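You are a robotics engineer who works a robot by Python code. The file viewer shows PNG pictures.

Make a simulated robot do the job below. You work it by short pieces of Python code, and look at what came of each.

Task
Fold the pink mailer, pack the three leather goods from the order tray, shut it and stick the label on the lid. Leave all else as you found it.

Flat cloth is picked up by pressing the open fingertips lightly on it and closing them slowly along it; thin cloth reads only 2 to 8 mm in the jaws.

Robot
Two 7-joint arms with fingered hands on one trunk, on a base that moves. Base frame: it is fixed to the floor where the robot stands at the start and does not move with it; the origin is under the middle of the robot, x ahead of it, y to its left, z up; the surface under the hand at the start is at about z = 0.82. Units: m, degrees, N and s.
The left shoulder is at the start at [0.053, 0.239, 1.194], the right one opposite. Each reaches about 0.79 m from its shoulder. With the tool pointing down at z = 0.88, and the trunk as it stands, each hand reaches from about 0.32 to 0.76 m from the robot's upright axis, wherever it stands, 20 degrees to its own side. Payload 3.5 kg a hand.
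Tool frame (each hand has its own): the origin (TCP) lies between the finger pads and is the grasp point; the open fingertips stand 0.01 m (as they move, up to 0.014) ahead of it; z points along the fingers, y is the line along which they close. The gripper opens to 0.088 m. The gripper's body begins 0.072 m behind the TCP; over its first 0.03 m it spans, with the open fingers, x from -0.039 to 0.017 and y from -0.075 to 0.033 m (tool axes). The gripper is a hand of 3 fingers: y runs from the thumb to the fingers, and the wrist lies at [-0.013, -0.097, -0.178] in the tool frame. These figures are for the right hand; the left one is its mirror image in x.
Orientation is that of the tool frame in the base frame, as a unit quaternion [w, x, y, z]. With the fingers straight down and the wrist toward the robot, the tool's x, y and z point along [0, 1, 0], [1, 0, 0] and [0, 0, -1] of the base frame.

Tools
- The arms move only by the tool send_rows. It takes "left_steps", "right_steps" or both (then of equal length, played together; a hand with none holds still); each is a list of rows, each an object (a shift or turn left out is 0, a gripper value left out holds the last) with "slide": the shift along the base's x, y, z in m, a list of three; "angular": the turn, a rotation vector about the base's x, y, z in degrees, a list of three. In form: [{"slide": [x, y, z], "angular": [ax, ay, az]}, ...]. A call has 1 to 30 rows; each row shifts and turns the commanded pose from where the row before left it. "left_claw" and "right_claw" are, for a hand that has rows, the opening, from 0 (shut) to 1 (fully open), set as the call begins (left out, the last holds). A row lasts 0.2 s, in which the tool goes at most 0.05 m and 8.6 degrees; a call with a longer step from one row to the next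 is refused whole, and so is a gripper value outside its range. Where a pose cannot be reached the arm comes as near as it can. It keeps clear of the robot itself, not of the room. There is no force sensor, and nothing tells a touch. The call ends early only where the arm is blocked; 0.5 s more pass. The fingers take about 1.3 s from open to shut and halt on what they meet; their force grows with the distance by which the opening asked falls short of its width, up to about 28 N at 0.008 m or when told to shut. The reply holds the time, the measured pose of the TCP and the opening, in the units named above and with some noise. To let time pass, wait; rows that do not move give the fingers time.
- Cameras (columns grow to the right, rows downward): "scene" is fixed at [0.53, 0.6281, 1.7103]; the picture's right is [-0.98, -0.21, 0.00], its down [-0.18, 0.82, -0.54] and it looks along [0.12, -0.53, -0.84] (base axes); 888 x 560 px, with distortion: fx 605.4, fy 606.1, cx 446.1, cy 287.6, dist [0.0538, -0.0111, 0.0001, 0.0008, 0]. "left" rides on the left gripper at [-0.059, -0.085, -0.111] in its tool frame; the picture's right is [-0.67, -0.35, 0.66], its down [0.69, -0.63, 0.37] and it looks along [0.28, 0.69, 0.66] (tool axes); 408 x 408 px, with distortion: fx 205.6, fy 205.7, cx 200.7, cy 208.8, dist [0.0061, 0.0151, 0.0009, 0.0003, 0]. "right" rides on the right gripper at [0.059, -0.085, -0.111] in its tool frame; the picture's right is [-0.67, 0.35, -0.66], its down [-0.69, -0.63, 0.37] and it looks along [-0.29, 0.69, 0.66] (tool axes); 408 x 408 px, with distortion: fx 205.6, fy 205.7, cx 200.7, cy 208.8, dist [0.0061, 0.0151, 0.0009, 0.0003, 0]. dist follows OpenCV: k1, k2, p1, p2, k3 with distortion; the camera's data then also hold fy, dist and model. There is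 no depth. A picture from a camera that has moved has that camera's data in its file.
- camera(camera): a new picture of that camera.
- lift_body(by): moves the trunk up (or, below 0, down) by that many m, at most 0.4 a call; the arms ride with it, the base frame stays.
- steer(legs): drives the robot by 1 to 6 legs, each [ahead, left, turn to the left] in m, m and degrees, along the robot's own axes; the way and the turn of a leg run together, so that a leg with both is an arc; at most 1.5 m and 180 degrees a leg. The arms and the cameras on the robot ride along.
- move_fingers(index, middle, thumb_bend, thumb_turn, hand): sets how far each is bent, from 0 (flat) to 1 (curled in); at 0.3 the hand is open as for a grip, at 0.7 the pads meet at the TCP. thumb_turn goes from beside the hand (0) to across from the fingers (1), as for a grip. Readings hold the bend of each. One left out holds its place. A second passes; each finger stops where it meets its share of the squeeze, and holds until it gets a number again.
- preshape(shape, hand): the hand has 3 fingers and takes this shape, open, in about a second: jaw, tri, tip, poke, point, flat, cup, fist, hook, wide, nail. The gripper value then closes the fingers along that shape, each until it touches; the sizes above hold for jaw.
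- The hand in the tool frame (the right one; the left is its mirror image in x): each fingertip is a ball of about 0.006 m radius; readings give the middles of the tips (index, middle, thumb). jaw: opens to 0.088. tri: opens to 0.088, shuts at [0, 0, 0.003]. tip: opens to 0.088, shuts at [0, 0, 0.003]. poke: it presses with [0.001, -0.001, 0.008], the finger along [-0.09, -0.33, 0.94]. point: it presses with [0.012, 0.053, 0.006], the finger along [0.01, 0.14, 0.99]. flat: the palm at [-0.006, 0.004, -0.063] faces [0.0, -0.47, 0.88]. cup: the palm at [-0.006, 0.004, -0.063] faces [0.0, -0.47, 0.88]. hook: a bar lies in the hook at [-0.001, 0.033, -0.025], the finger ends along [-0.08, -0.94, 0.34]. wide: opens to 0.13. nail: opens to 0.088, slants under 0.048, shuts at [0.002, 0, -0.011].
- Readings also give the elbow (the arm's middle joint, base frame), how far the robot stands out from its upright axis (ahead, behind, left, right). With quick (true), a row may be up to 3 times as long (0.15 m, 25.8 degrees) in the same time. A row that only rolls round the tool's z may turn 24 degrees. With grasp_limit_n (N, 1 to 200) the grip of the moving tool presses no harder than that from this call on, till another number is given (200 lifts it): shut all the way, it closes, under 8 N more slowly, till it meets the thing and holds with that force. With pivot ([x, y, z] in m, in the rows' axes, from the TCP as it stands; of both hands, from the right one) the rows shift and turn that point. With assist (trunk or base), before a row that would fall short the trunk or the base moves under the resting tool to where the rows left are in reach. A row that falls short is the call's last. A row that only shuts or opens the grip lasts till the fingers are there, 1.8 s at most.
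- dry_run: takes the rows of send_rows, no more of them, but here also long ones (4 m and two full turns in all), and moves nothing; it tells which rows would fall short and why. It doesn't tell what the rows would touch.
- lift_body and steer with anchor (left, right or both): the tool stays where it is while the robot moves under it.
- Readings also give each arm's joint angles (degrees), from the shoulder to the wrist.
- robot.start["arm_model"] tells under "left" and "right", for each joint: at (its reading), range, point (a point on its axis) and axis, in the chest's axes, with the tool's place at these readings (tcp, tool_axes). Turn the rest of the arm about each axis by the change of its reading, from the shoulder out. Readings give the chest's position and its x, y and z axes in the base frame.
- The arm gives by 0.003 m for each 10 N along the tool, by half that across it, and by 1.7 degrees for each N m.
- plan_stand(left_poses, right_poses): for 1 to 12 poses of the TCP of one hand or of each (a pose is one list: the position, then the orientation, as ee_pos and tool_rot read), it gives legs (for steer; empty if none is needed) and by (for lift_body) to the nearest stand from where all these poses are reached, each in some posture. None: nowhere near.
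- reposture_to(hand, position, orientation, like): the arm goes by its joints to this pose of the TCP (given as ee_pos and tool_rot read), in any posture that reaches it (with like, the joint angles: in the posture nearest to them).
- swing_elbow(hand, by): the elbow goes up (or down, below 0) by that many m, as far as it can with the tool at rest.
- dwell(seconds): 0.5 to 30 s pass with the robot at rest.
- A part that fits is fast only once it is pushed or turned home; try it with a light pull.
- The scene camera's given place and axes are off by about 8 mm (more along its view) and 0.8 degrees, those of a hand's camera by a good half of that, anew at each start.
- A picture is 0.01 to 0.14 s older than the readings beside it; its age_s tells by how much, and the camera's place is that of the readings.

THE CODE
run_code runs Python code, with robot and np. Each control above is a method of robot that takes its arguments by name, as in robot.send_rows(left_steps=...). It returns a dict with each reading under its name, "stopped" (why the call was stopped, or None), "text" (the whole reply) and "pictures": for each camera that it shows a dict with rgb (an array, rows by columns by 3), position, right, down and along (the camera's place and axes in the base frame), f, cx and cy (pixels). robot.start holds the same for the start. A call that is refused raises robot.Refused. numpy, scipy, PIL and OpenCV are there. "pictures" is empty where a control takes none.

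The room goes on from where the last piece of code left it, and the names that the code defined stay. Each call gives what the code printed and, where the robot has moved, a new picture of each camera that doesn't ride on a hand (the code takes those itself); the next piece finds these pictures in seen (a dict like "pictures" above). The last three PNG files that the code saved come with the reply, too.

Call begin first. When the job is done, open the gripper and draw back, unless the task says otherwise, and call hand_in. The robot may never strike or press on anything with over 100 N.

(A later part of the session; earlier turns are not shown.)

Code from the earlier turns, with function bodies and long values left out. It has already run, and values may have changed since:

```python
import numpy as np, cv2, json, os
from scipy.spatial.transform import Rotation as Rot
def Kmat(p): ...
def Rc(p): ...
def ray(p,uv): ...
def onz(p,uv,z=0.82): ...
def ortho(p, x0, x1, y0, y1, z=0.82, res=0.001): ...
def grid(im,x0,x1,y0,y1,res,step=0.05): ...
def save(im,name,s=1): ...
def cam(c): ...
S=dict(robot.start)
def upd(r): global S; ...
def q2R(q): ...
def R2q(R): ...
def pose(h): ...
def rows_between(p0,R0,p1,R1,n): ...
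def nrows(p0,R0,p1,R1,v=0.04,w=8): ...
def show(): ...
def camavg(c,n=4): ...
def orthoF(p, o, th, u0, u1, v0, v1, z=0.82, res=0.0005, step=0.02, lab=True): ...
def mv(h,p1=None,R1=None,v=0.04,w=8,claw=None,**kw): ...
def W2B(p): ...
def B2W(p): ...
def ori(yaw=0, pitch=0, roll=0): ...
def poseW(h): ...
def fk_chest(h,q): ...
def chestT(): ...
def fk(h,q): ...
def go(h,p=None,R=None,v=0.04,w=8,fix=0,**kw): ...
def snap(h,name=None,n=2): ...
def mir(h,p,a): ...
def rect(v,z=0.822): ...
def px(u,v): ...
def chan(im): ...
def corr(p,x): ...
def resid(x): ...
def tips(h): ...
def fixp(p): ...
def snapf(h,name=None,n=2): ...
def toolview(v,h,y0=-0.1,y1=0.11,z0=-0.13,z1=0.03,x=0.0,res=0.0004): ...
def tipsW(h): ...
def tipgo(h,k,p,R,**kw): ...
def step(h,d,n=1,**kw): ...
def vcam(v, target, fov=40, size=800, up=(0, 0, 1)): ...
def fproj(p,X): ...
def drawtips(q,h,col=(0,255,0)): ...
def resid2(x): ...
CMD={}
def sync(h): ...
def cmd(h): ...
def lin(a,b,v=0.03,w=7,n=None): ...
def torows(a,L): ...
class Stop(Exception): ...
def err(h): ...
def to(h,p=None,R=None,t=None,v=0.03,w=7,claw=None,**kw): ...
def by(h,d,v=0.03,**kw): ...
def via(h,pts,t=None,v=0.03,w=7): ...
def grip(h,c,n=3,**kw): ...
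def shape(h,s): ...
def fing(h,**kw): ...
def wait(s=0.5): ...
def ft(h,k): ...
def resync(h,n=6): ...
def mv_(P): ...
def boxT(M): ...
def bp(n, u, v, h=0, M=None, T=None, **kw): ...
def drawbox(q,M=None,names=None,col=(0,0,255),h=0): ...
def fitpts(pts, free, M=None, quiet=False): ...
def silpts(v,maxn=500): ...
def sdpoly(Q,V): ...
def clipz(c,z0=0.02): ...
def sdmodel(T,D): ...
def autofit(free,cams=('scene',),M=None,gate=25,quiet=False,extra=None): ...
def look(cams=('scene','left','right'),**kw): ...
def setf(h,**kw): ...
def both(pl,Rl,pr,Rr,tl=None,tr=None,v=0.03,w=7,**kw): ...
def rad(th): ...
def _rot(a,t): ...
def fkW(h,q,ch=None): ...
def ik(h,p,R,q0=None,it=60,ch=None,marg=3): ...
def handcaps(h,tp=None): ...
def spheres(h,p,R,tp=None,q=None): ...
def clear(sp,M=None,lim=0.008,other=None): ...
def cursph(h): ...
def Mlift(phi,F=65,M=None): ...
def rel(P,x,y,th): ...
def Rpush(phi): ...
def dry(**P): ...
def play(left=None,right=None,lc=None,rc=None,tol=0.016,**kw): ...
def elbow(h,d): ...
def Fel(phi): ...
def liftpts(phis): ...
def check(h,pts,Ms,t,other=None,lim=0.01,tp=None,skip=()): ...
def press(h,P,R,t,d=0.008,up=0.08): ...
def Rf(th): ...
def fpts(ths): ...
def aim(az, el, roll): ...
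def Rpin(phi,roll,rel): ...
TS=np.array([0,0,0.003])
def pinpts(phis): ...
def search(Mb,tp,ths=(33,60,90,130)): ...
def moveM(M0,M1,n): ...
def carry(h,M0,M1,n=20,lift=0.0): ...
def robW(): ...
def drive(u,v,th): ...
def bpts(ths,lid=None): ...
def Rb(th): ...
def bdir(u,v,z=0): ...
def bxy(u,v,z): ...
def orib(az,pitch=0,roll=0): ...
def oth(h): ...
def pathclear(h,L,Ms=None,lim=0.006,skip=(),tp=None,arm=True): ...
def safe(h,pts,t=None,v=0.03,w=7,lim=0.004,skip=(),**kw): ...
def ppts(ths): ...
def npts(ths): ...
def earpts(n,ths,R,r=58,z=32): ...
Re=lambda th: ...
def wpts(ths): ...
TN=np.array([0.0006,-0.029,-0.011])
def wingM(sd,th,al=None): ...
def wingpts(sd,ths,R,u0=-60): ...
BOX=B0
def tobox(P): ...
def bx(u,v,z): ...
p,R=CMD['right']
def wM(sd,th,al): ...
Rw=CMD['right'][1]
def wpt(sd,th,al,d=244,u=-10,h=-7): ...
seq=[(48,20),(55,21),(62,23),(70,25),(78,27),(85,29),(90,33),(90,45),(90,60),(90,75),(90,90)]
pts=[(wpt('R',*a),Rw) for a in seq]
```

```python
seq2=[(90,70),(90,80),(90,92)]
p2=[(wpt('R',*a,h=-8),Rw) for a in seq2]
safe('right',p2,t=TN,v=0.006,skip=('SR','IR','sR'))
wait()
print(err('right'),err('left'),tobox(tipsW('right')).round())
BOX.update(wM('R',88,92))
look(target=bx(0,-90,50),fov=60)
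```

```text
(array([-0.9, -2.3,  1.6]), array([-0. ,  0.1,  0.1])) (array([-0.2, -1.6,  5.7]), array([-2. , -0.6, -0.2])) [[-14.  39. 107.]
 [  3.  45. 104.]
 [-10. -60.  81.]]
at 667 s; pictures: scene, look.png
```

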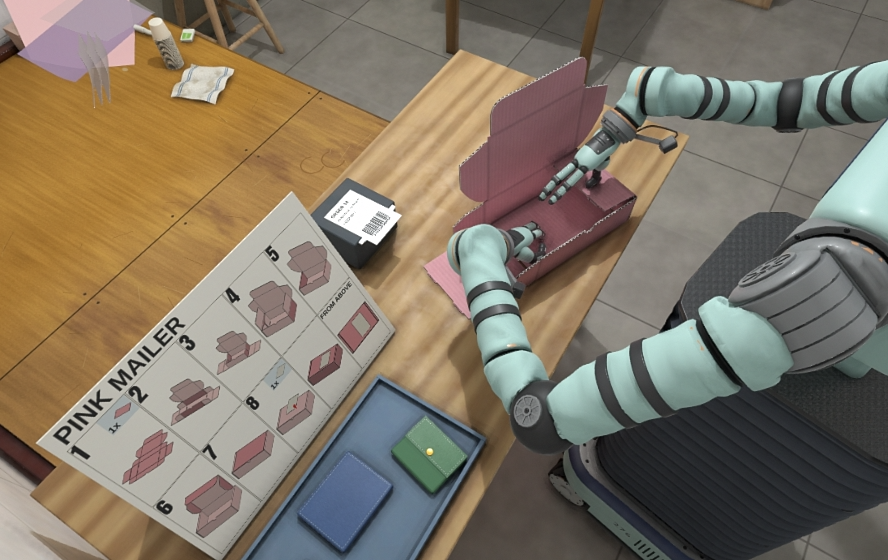

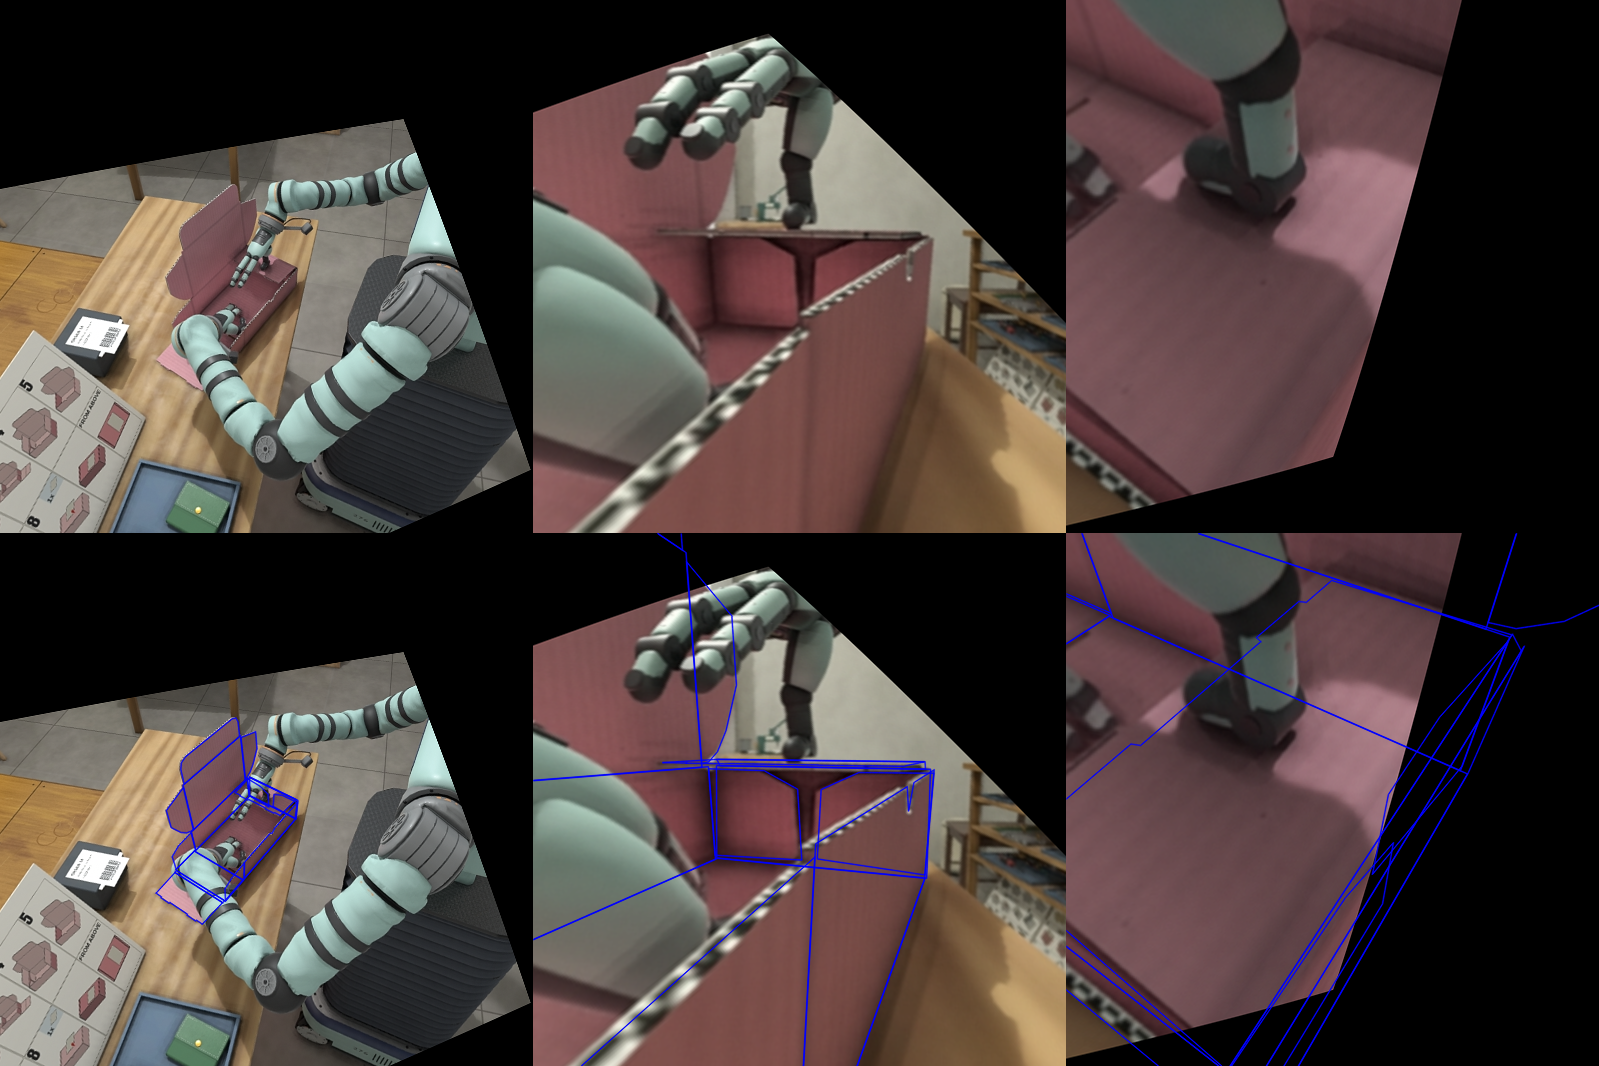

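```python
seq3=[(88,80),(82,70),(74,60),(66,52),(58,45),(50,40),(44,35)]
p3=[(wpt('R',*a,h=-8),Rw) for a in seq3]
safe('right',p3,t=TN,v=0.012,skip=('SR','IR','sR'))
wait()
BOX.update(wM('R',57,50))
print(tobox(tipsW('right')).round())
look(target=bx(0,-130,70),fov=50)
```

```text
[[ -14.  -89.  132.]
 [   3.  -83.  129.]
 [ -10. -187.  106.]]
at 671 s; pictures: scene, look.png
```

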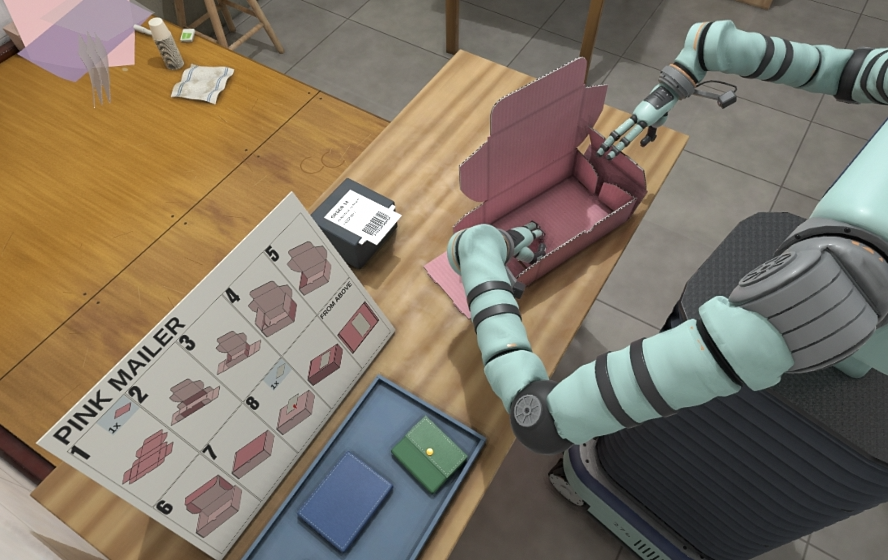

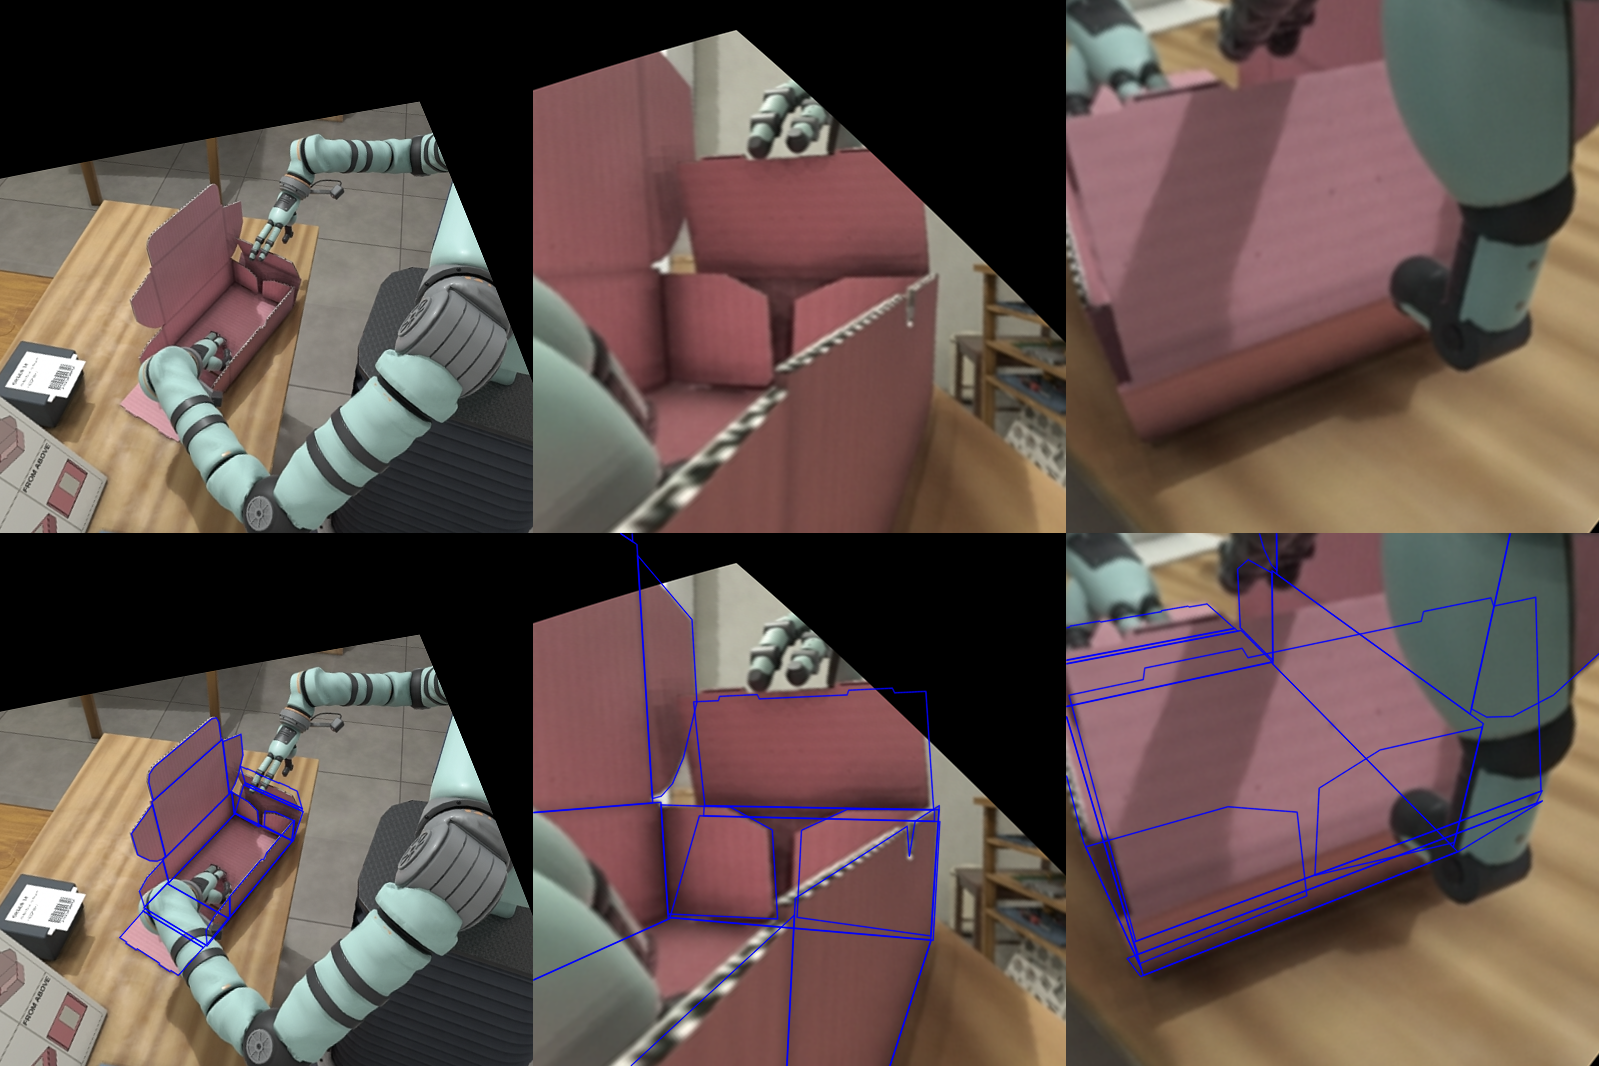

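```python
BOX.update(wM('R',63,58))
by('right',[0,0,0.06])
shape('right','jaw')
print(S['right_fingertips'],S['right_bend'])
def jawtips(c,h='right'):
    sx=1 if h=='right' else -1
    return np.array([[0.005*sx,0.006+0.043*c,0.003],[-0.009*sx,0.006+0.044*c,0.003],[0,-0.007-0.043*c,0.002]])
def rollpose(sd,al,zT,d=240,th=90,u=0,az=88,vT=122.5):
    sv=1 if sd=='L' else -1
    F=tobox(wpt(sd,th,al,d=d,u=u)); T=np.array([u,sv*vT,zT])
    D=F-T; dist=np.hypot(D[1],D[2]); pitch=np.degrees(np.arctan2(D[2],-sv*D[1]))
    c=(dist-13)/86
    R=orib(-sv*az,pitch,0); m=(F+T)/2
    return bx(*m),R,c,pitch
plan=[(75,45),(90,45),(105,45),(120,45),(135,42),(150,38),(165,30),(180,24)]
q=None
for al,zT in plan:
    P,R,c,pi=rollpose('R',al,zT)
    p=P-R.apply(TS); q,e=ik('right',p,R,q)
    print(al,tobox(P).round(),round(c,2),round(pi),q.round(),round(e,3),clear(spheres('right',p,R,jawtips(c),q),wM('R',90,al),0.012,cursph('left')))
TF=np.array([-0.002,0.0495,0.0025])
for th,al in [(55,50),(63,58),(75,62),(85,68),(90,75)]:
    P=wpt('R',th,al,d=240,u=0); R=orib(88,42,0); p=P-R.apply(TF); q,e=ik('right',p,R,q)
    print(th,al,tobox(P).round(),q.round(),round(e,3),clear(spheres('right',p,R,jawtips(1),q),wM('R',th,al),0.012,cursph('left')))
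look(target=bx(0,-130,70),fov=50)
```

```text
[[0.0057, 0.0504, 0.0016], [-0.0085, 0.0518, 0.0025], [-0.0006, -0.0493, 0.0019]] [0.29, 0.29, 0.33, 0.98]
75 [  0. -94.  69.] 0.73 40 [ 18.  28. -21. 102. 112. -63. -48.] 0.0 {('thumb2', 'FR'): 4.3, ('thumb2', 'SR'): 1.0, ('middle2', 'IR'): 0.2, ('index2', 'IR'): -0.3}
90 [  0. -92.  63.] 0.68 30 [ 23.  32. -26. 105. 101. -62. -34.] 0.0 {('thumb2', 'FR'): 4.2, ('thumb2', 'SR'): 0.9, ('middle2', 'IR'): 0.1, ('index2', 'IR'): -0.3}
105 [ -0. -91.  56.] 0.62 19 [ 29.  35. -32. 106.  93. -66. -20.] 0.0 {('thumb2', 'FR'): 4.1, ('thumb2', 'SR'): 0.8, ('middle2', 'IR'): -0.0, ('index2', 'IR'): -0.2}
120 [ -0. -93.  49.] 0.55 8 [ 36.  36. -38. 106.  88. -74.  -7.] 0.0 {('thumb2', 'FR'): 3.9, ('thumb2', 'SR'): 0.6, ('middle2', 'IR'): -0.1, ('index2', 'IR'): -0.2}
135 [  0. -96.  42.] 0.47 -1 [ 41.  35. -43. 105.  87. -81.   2.] 0.0 {('thumb2', 'FR'): 3.8, ('thumb2', 'SR'): 0.5, ('thumb1', 'SR'): 11.4, ('thumb1', 'sR'): 11.5, ('middle2', 'IR'): -0.3, ('index2', 'IR'): -0.2}
150 [  -0. -100.   34.] 0.37 -9 [ 46.  35. -48. 103.  87. -87.   9.] 0.0 {('thumb2', 'FR'): 3.6, ('thumb1', 'SR'): 8.1, ('thumb2', 'SR'): 0.3, ('thumb0', 'SR'): 7.4, ('thumb1', 'sR'): 8.1, ('thumb0', 'sR'): 7.4, ('middle2', 'IR'): -0.4, ('index2', 'IR'): -0.2, ('thumb0', 'IR'): 11.4}
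165 [   0. -106.   27.] 0.24 -11 [ 46.  35. -49. 102.  87. -89.  10.] 0.0 {('thumb2', 'FR'): 3.5, ('thumb1', 'FR'): 11.4, ('middle2', 'BR'): 8.1, ('index2', 'BR'): 10.7, ('thumb1', 'SR'): 7.5, ('thumb2', 'SR'): 0.3, ('thumb0', 'SR'): 3.4, ('thumb1', 'sR'): 7.5, ('thumb0', 'sR'): 3.4, ('middle2', 'IR'): -0.5, ('index2', 'IR'): -0.3, ('thumb0', 'IR'): 9.3}
180 [   0. -112.   22.] 0.09 -14 [ 47.  35. -50. 102.  87. -90.  11.] 0.0 {('middle2', 'floor'): 11.1, ('index2', 'floor'): 11.1, ('middle2', 'FR'): 10.3, ('thumb1', 'FR'): 10.4, ('thumb0', 'FR'): 10.6, ('thumb2', 'FR'): 3.4, ('index2', 'FR'): 3.9, ('middle2', 'BR'): -4.6, ('thumb2', 'BR'): 12.0, ('index2', 'BR'): 2.8, ('middle2', 'SR'): 5.8, ('thumb1', 'SR'): 7.1, ('thumb0', 'SR'): 2.1, ('thumb2', 'SR'): 0.2, ('index2', 'SR'): 6.2, ('thumb1', 'sR'): 7.1, ('thumb0', 'sR'): 2.1, ('middle2', 'IR'): -0.7, ('thumb2', 'IR'): 6.7, ('index2', 'IR'): -0.3, ('thumb0', 'IR'): 8.6}
55 50 [   0. -149.  113.] [ 11.  41. -16. 104. 132. -65. -58.] 0.0 {('middle2', 'IR'): -0.5, ('index2', 'IR'): -0.4}
63 58 [  -0. -126.  115.] [ 13.  40. -18. 104. 128. -62. -56.] 0.0 {('middle2', 'IR'): -0.4, ('index2', 'IR'): -0.5}
75 62 [  -0. -100.  112.] [ 16.  37. -21. 104. 123. -59. -54.] 0.0 {('middle2', 'IR'): -0.3, ('index2', 'IR'): -0.7}
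85 68 [ -0. -77. 103.] [ 17.  34. -23. 102. 120. -58. -55.] 0.0 {('middle2', 'IR'): -0.2, ('index2', 'IR'): -0.7}
90 75 [  0. -65.  94.] [ 18.  32. -24. 100. 119. -57. -56.] 0.0 {('middle2', 'IR'): -0.2, ('index2', 'IR'): -0.7}
at 673 s; pictures: scene, look.png
```

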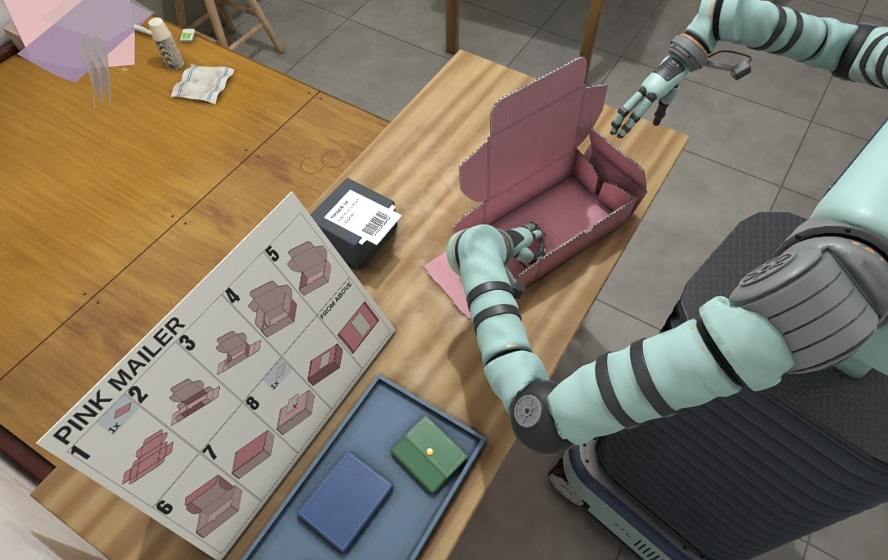

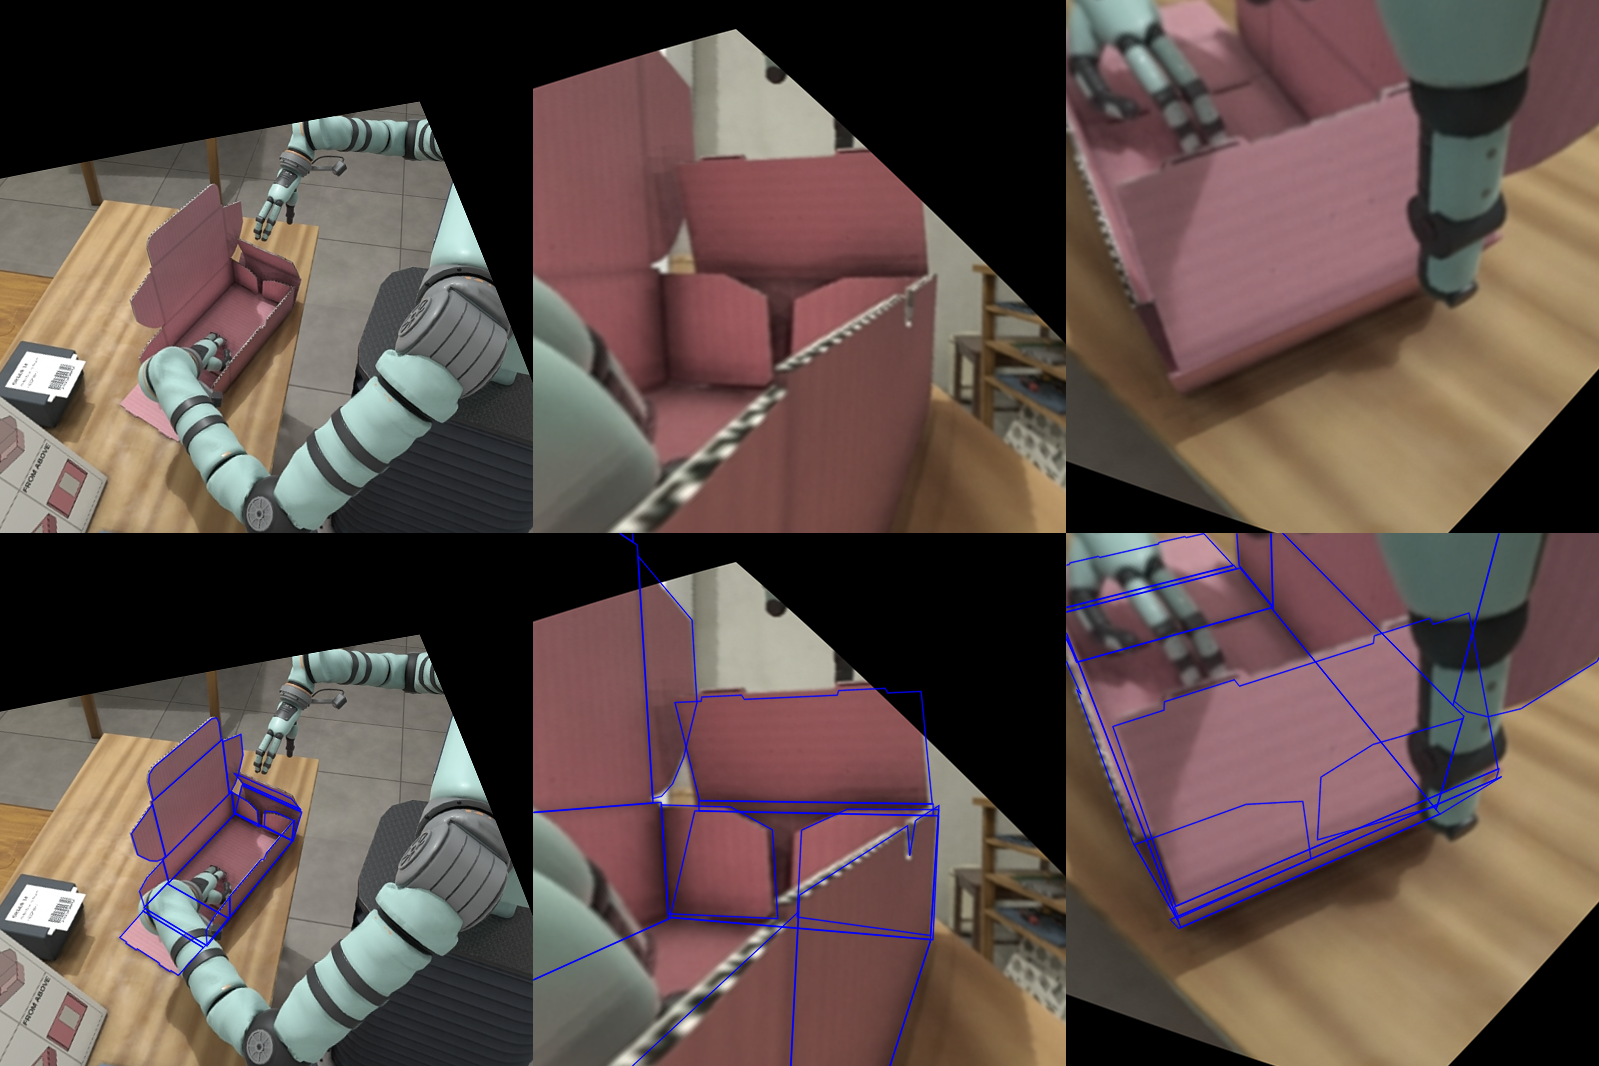

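```python
R=orib(88,42,0)
P0=wpt('R',63,58,d=240,u=0,h=-30)
safe('right',[(P0+[0,0,0.035],R),(P0,R)],t=TF,v=0.025)
safe('right',[(wpt('R',th,al,d=240,u=0),R) for th,al in [(63,58),(75,62),(85,68),(90,75)]],t=TF,v=0.008,skip=('SR','IR','sR'))
BOX.update(wM('R',88,76))
P,R,c,pi=rollpose('R',80,45)
to('right',P,R,t=TS,v=0.006,claw=float(c)); wait()
print(err('right'),err('left'),tobox(tipsW('right')).round(),S['right_bend'])
BOX.update(wM('R',89,80))
look(target=bx(0,-100,60),fov=50)
```

```text
(array([ 0.5, -2.4,  0.7]), array([-0.1, -0. , -0.2])) (array([2. , 2.7, 6. ]), array([-2.2, -0.7,  0.2])) [[  -3.  -80.   80.]
 [  11.  -78.   82.]
 [  -0. -118.   53.]] [0.58, 0.56, 0.55, 1.0]
at 679 s; pictures: scene, look.png
```

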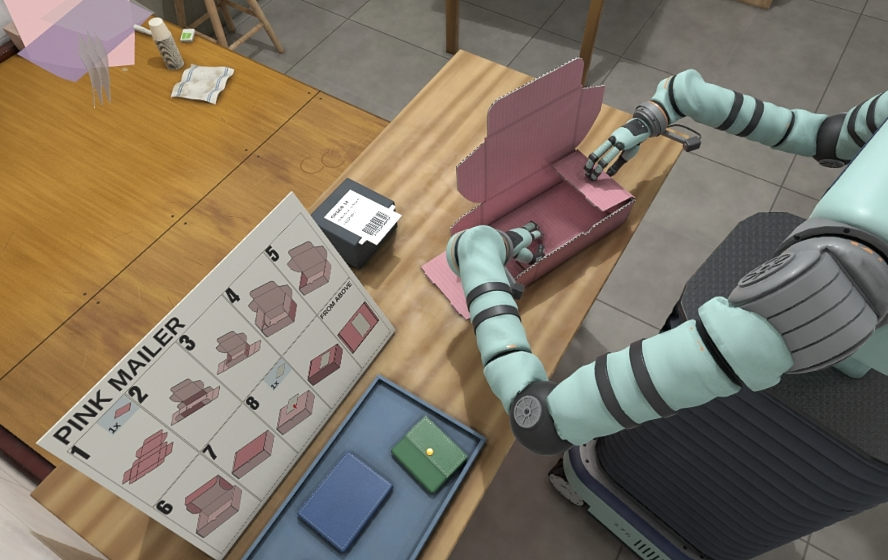

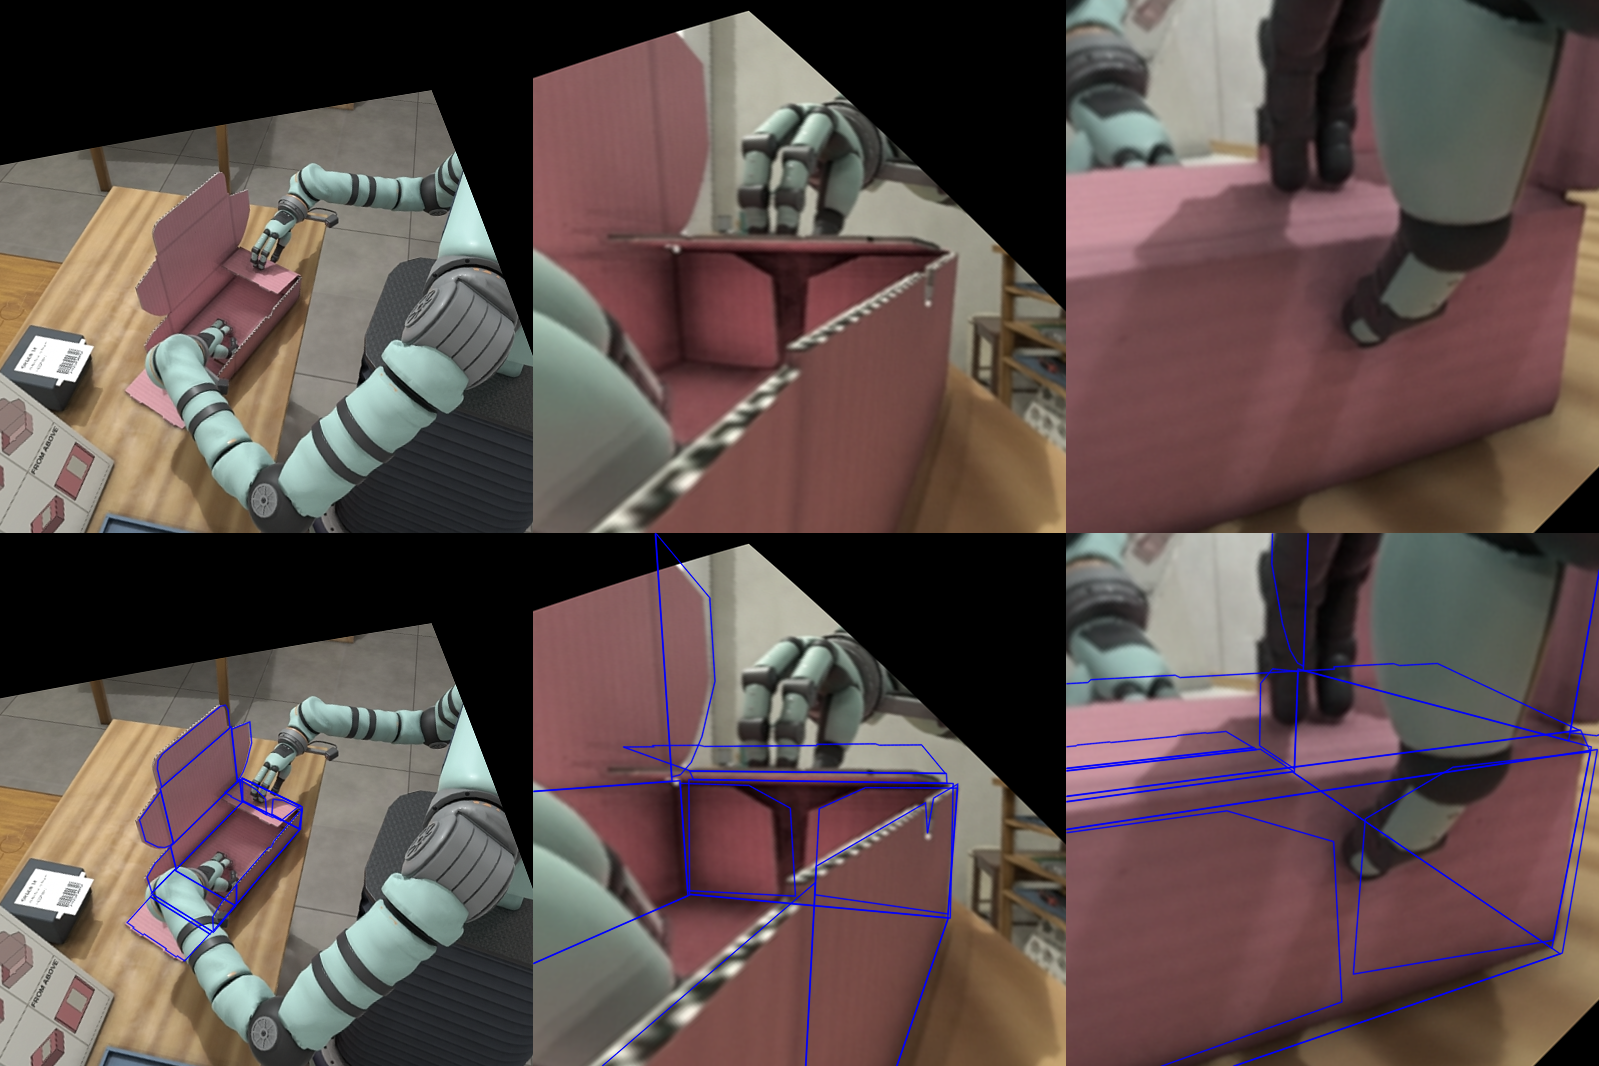

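```python
print(c, S['text'][:1500] if 'text' in S else S.keys())
wait(1)
print(tobox(tipsW('right')).round(),S['right_bend'])
BOX.update(wM('R',90,88))
print(autofit(['u','v','yaw','B']))
```

```text
0.710414981150805 time: 678.9
left_ee_pos: [0.5481, -0.026, 0.8129]
left_tool_rot: [0.088, 0.972, -0.219, -0.015]
left_gripper_width: 0.0302
left_shape: fingers
left_bend: [0.24, 0.17, 1.0, 0.3]
left_fingertips: [[-0.0071, 0.0598, -0.0055], [0.0092, 0.0683, 0.0001], [-0.0271, 0.0323, -0.0339]]
left_joint angles: [30.0, 44.9, -35.1, 93.1, 109.5, -70.4, -41.7]
left_elbow: [0.4759, 0.3366, 0.9986]
right_ee_pos: [0.4277, -0.193, 0.8904]
right_tool_rot: [0.119, 0.356, 0.879, 0.293]
right_gripper_width: 0.0331
right_shape: jaw
right_bend: [0.58, 0.56, 0.55, 1.0]
right_fingertips: [[0.0042, 0.0197, 0.0025], [-0.009, 0.0224, 0.0028], [0.0003, -0.0272, 0.0015]]
right_joint angles: [18.4, 27.8, -20.8, 103.7, 107.1, -63.9, -42.1]
right_elbow: [0.025, -0.3141, 0.9306]
trunk travel left (down, up): [-0.268, 0.186]
robot x, y, heading: [0.0944, 0.0684, -31.2]
stands out: [0.492, 0.265, 0.504, 0.438]
chest position: [0.0912, 0.0695, 1.1929]
chest axes: [[0.8518, -0.5153, -0.0939], [0.5176, 0.8556, 0.0002], [0.0803, -0.0487, 0.9956]]
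[[  -4.  -77.   82.]
 [  11.  -75.   83.]
 [   1. -116.   53.]] [0.56, 0.54, 0.51, 1.0]
{'u': -0.0242, 'v': 0.0031, 'yaw': -13.4, 'B': 86.2} sig [0.4 0.3 0.1 0.1] n 429 med 0.39 in2mm 0.92
{'u': -0.0242, 'v': 0.0031, 'yaw': -13.4, 'B': 86.2}
at 680 s; pictures: scene
```

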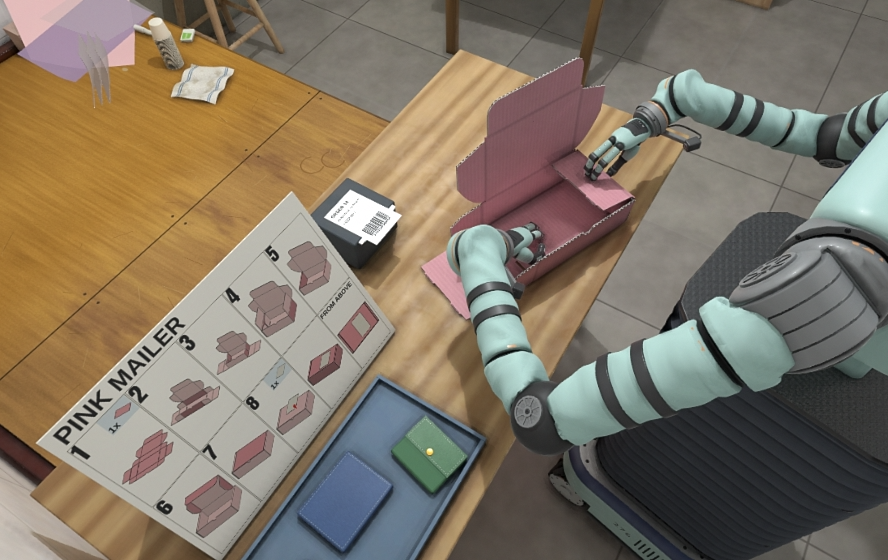

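```python
BOX.update(u=-0.0242,v=0.0031,B=86.2)
wait(1)
print(S['right_gripper_width'],tobox(tipsW('right')).round(),S['right_bend'])
cc=0.45
grip('right',cc,n=3)
print(S['right_gripper_width'],tobox(tipsW('right')).round(),S['right_bend'])
TT=np.array([0,-0.007-0.043*cc,0.002])
safe('right',[(bx(0,-122.5,52),orib(89,25,0)),(bx(0,-122.5,50),orib(89,12,0))],t=TT,v=0.006,w=3,skip=('SR','IR','sR','FR','BR'))
wait()
print(S['right_gripper_width'],tobox(tipsW('right')).round(),S['right_bend'],err('right'),err('left'))
BOX.update(wM('R',90,112))
look(target=bx(0,-100,50),fov=50)
```

```text
0.0384 [[  -5.  -82.   82.]
 [  10.  -80.   84.]
 [  -1. -121.   53.]] [0.56, 0.54, 0.51, 1.0]
0.0405 [[  -5.  -79.   82.]
 [   9.  -78.   82.]
 [  -1. -121.   50.]] [0.55, 0.54, 0.5, 1.0]
0.0388 [[  -2.  -74.   60.]
 [  12.  -74.   60.]
 [   2. -125.   49.]] [0.54, 0.54, 0.51, 1.0] (array([ 1.6, -1.1,  1. ]), array([ 0.1, -0.2,  0.2])) (array([ 0.7, -0.1,  6.8]), array([-2.1, -0.5, -0.1]))
at 685 s; pictures: scene, look.png
```

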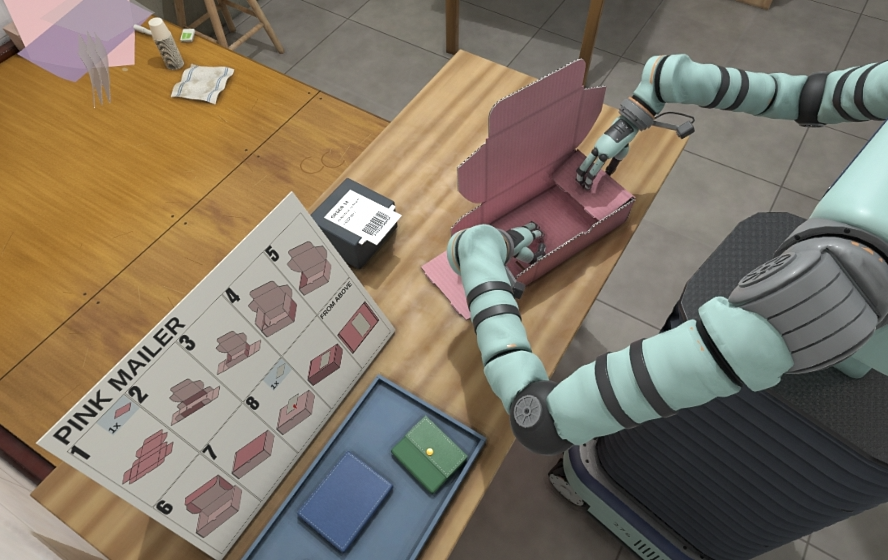

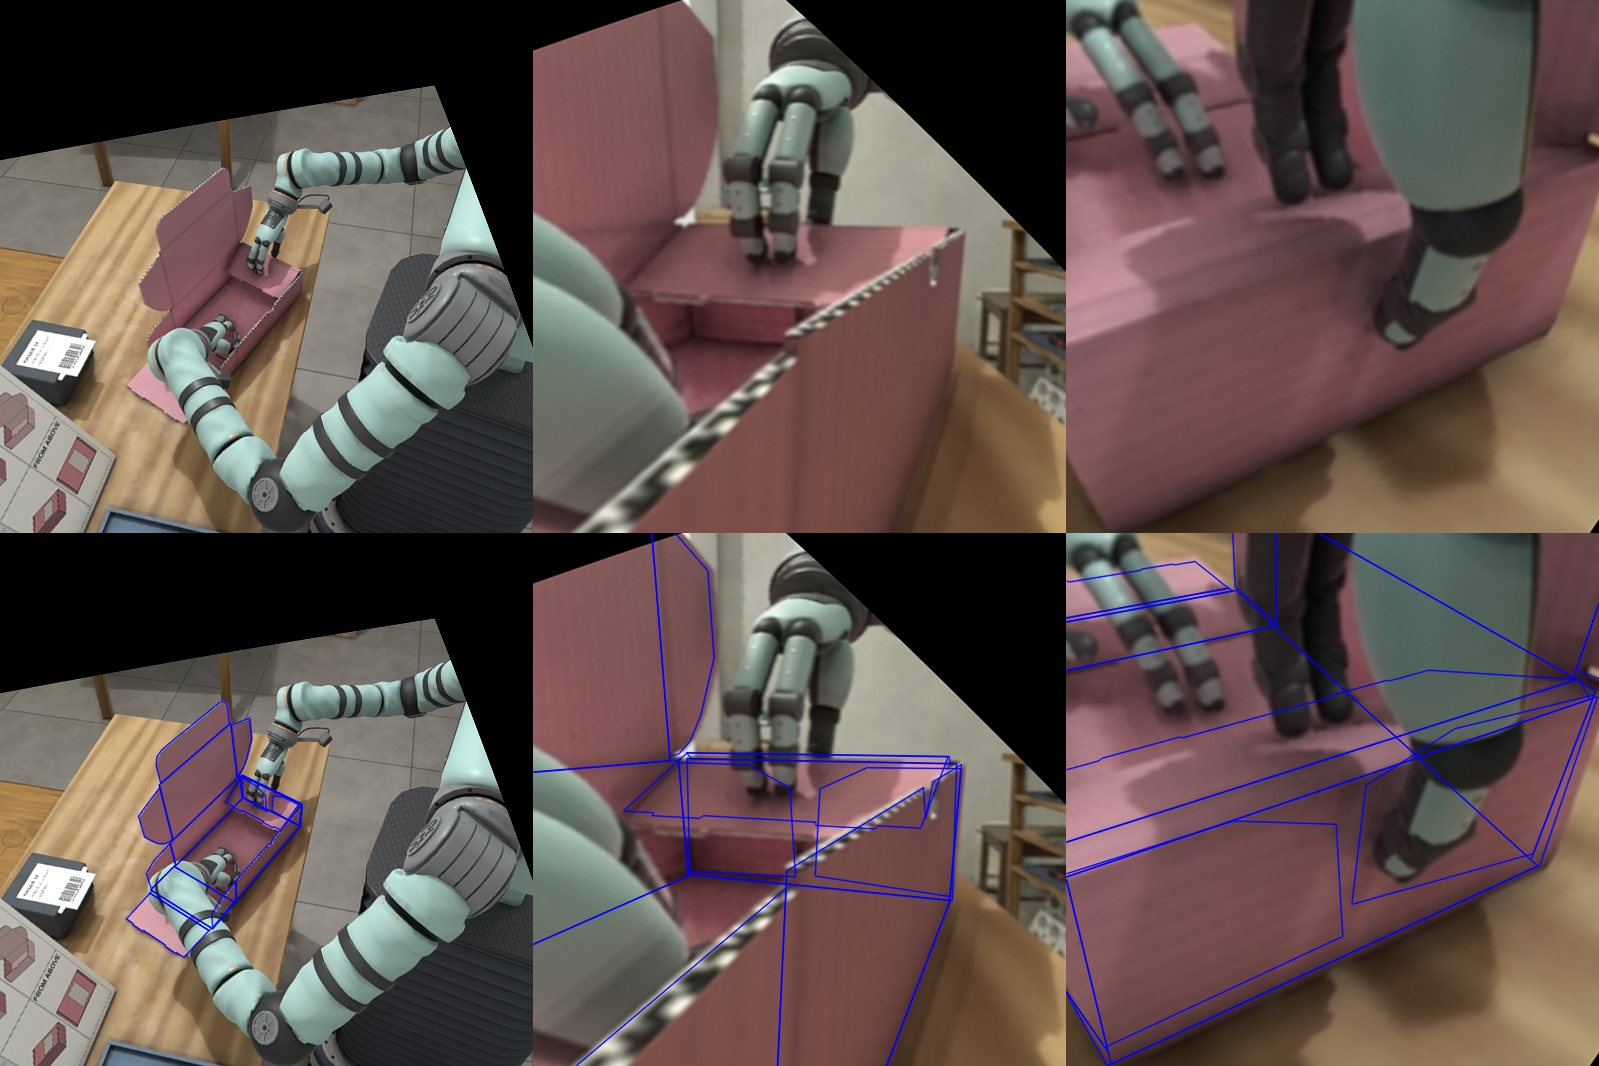

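```python
safe('right',[(bx(0,-121.5,48),orib(89,0,0)),(bx(0,-121,30),orib(89,-2,0))],t=TT,v=0.005,w=3,skip=('SR','IR','sR','FR','BR'))
wait()
print(S['right_gripper_width'],tobox(tipsW('right')).round(),S['right_bend'],err('right'),err('left'))
BOX.update(wM('R',90,145))
look(target=bx(0,-100,40),fov=50)
```

```text
0.0392 [[  -4.  -71.   27.]
 [  10.  -70.   27.]
 [   1. -123.   29.]] [0.55, 0.54, 0.51, 1.0] (array([0.5, 0.6, 0.2]), array([ 0.2, -0.3, -0. ])) (array([ 1.4, -2.1,  6.2]), array([-2.1, -0.5, -0. ]))
at 688 s; pictures: scene, look.png
```

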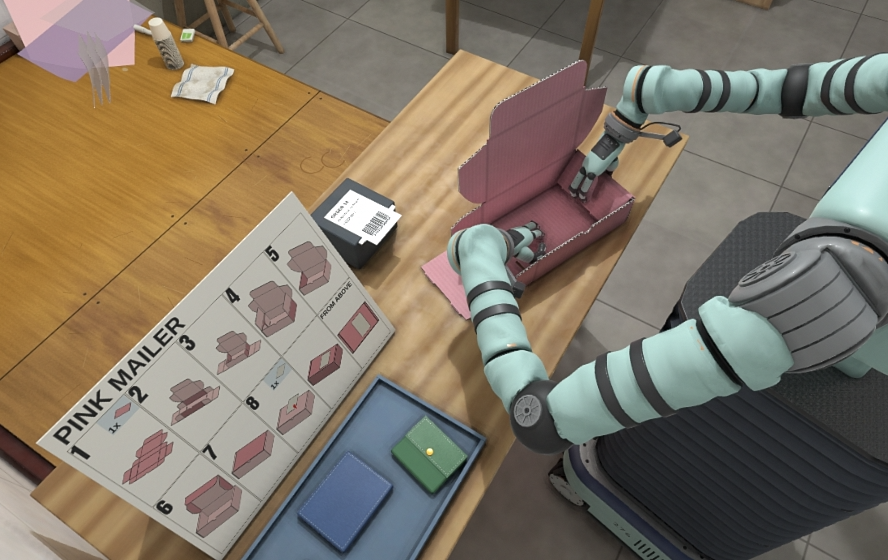

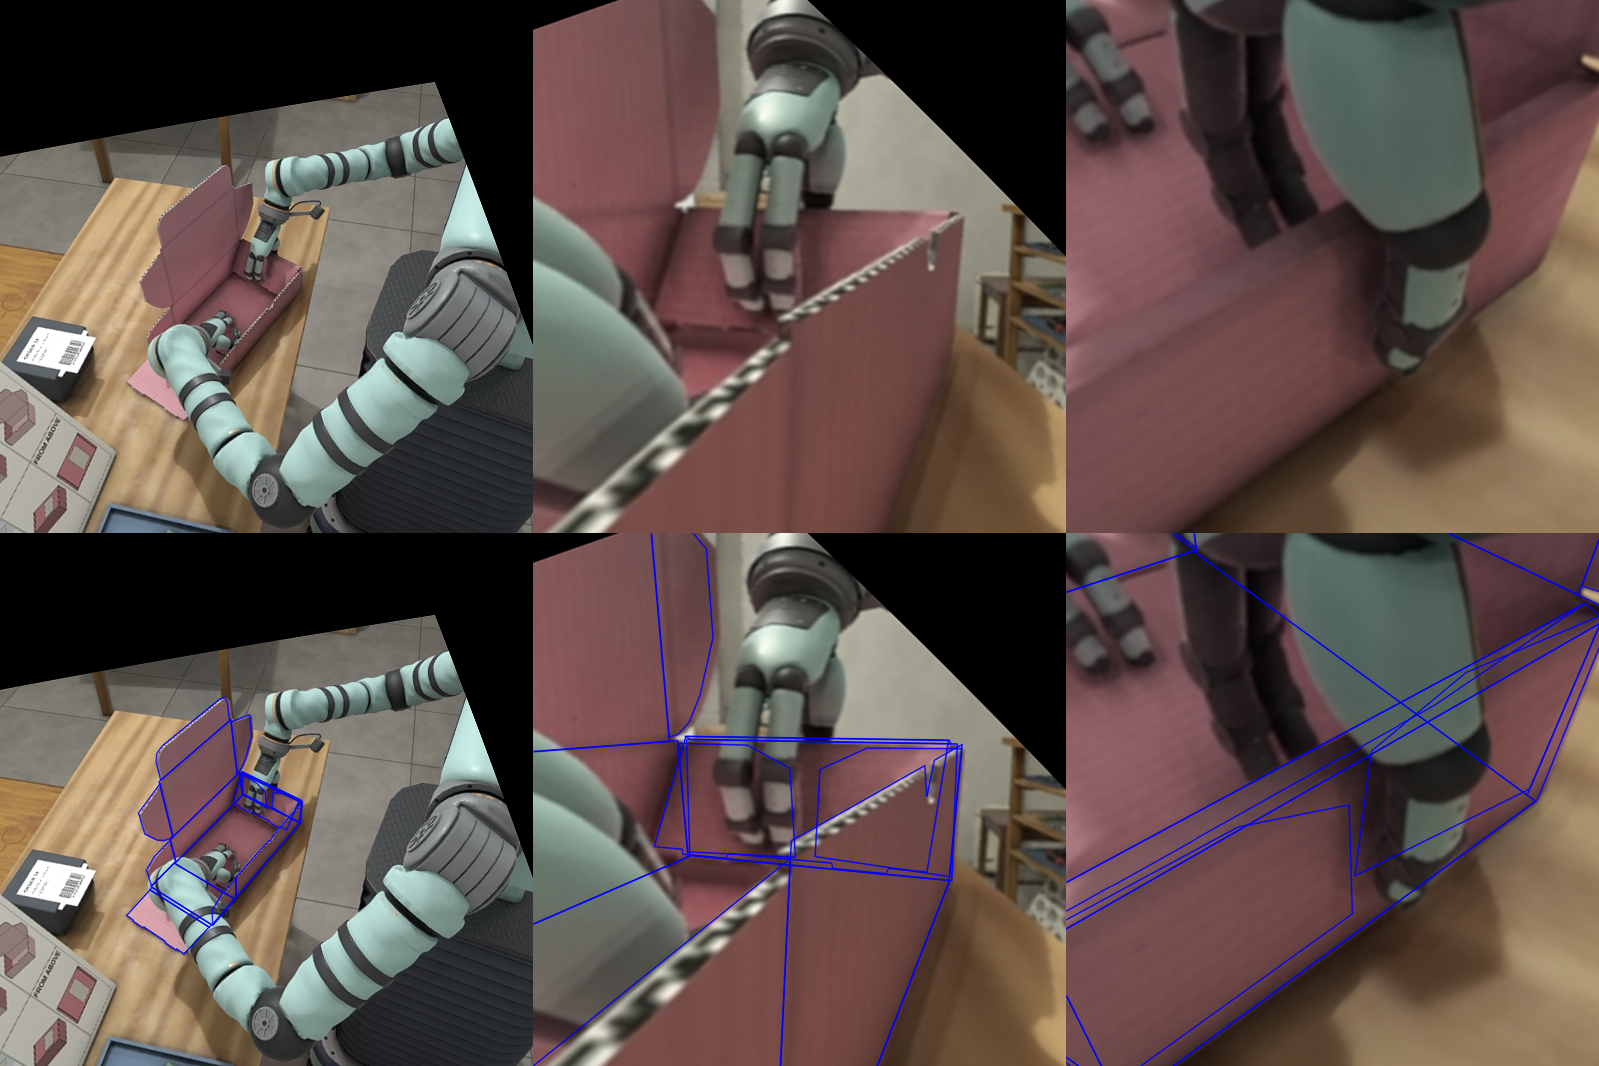

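```python
def closestep(h,c0,c1,sv,dz=0,**kw):
    d=0.043*(c0-c1)
    by(h,bdir(0,sv*d*0.6,dz),v=0.004)
    p,R=CMD[h]
    play(**{h:[(p+bdir(0,sv*d*0.4,0),R)]*3},**{h[0]+'c':c1},**kw)
    print(c1,S[h+'_gripper_width'],tobox(tipsW(h)).round().tolist(),S[h+'_bend'],err(h)[0])
closestep('right',0.45,0.33,-1,-0.002)
closestep('right',0.33,0.21,-1,-0.002)
BOX.update(wM('R',90,168))
look(target=bx(0,-100,30),fov=40)
```

```text
0.33 0.0297 [[-4.0, -82.0, 25.0], [9.0, -81.0, 27.0], [-0.0, -121.0, 28.0]] [0.59, 0.58, 0.56, 1.0] [-0.5 -0.3 -0.2]
0.21 0.0206 [[-4.0, -92.0, 25.0], [10.0, -90.0, 25.0], [1.0, -122.0, 27.0]] [0.62, 0.61, 0.6, 1.0] [ 0.1 -0.8  0.9]
at 692 s; pictures: scene, look.png
```

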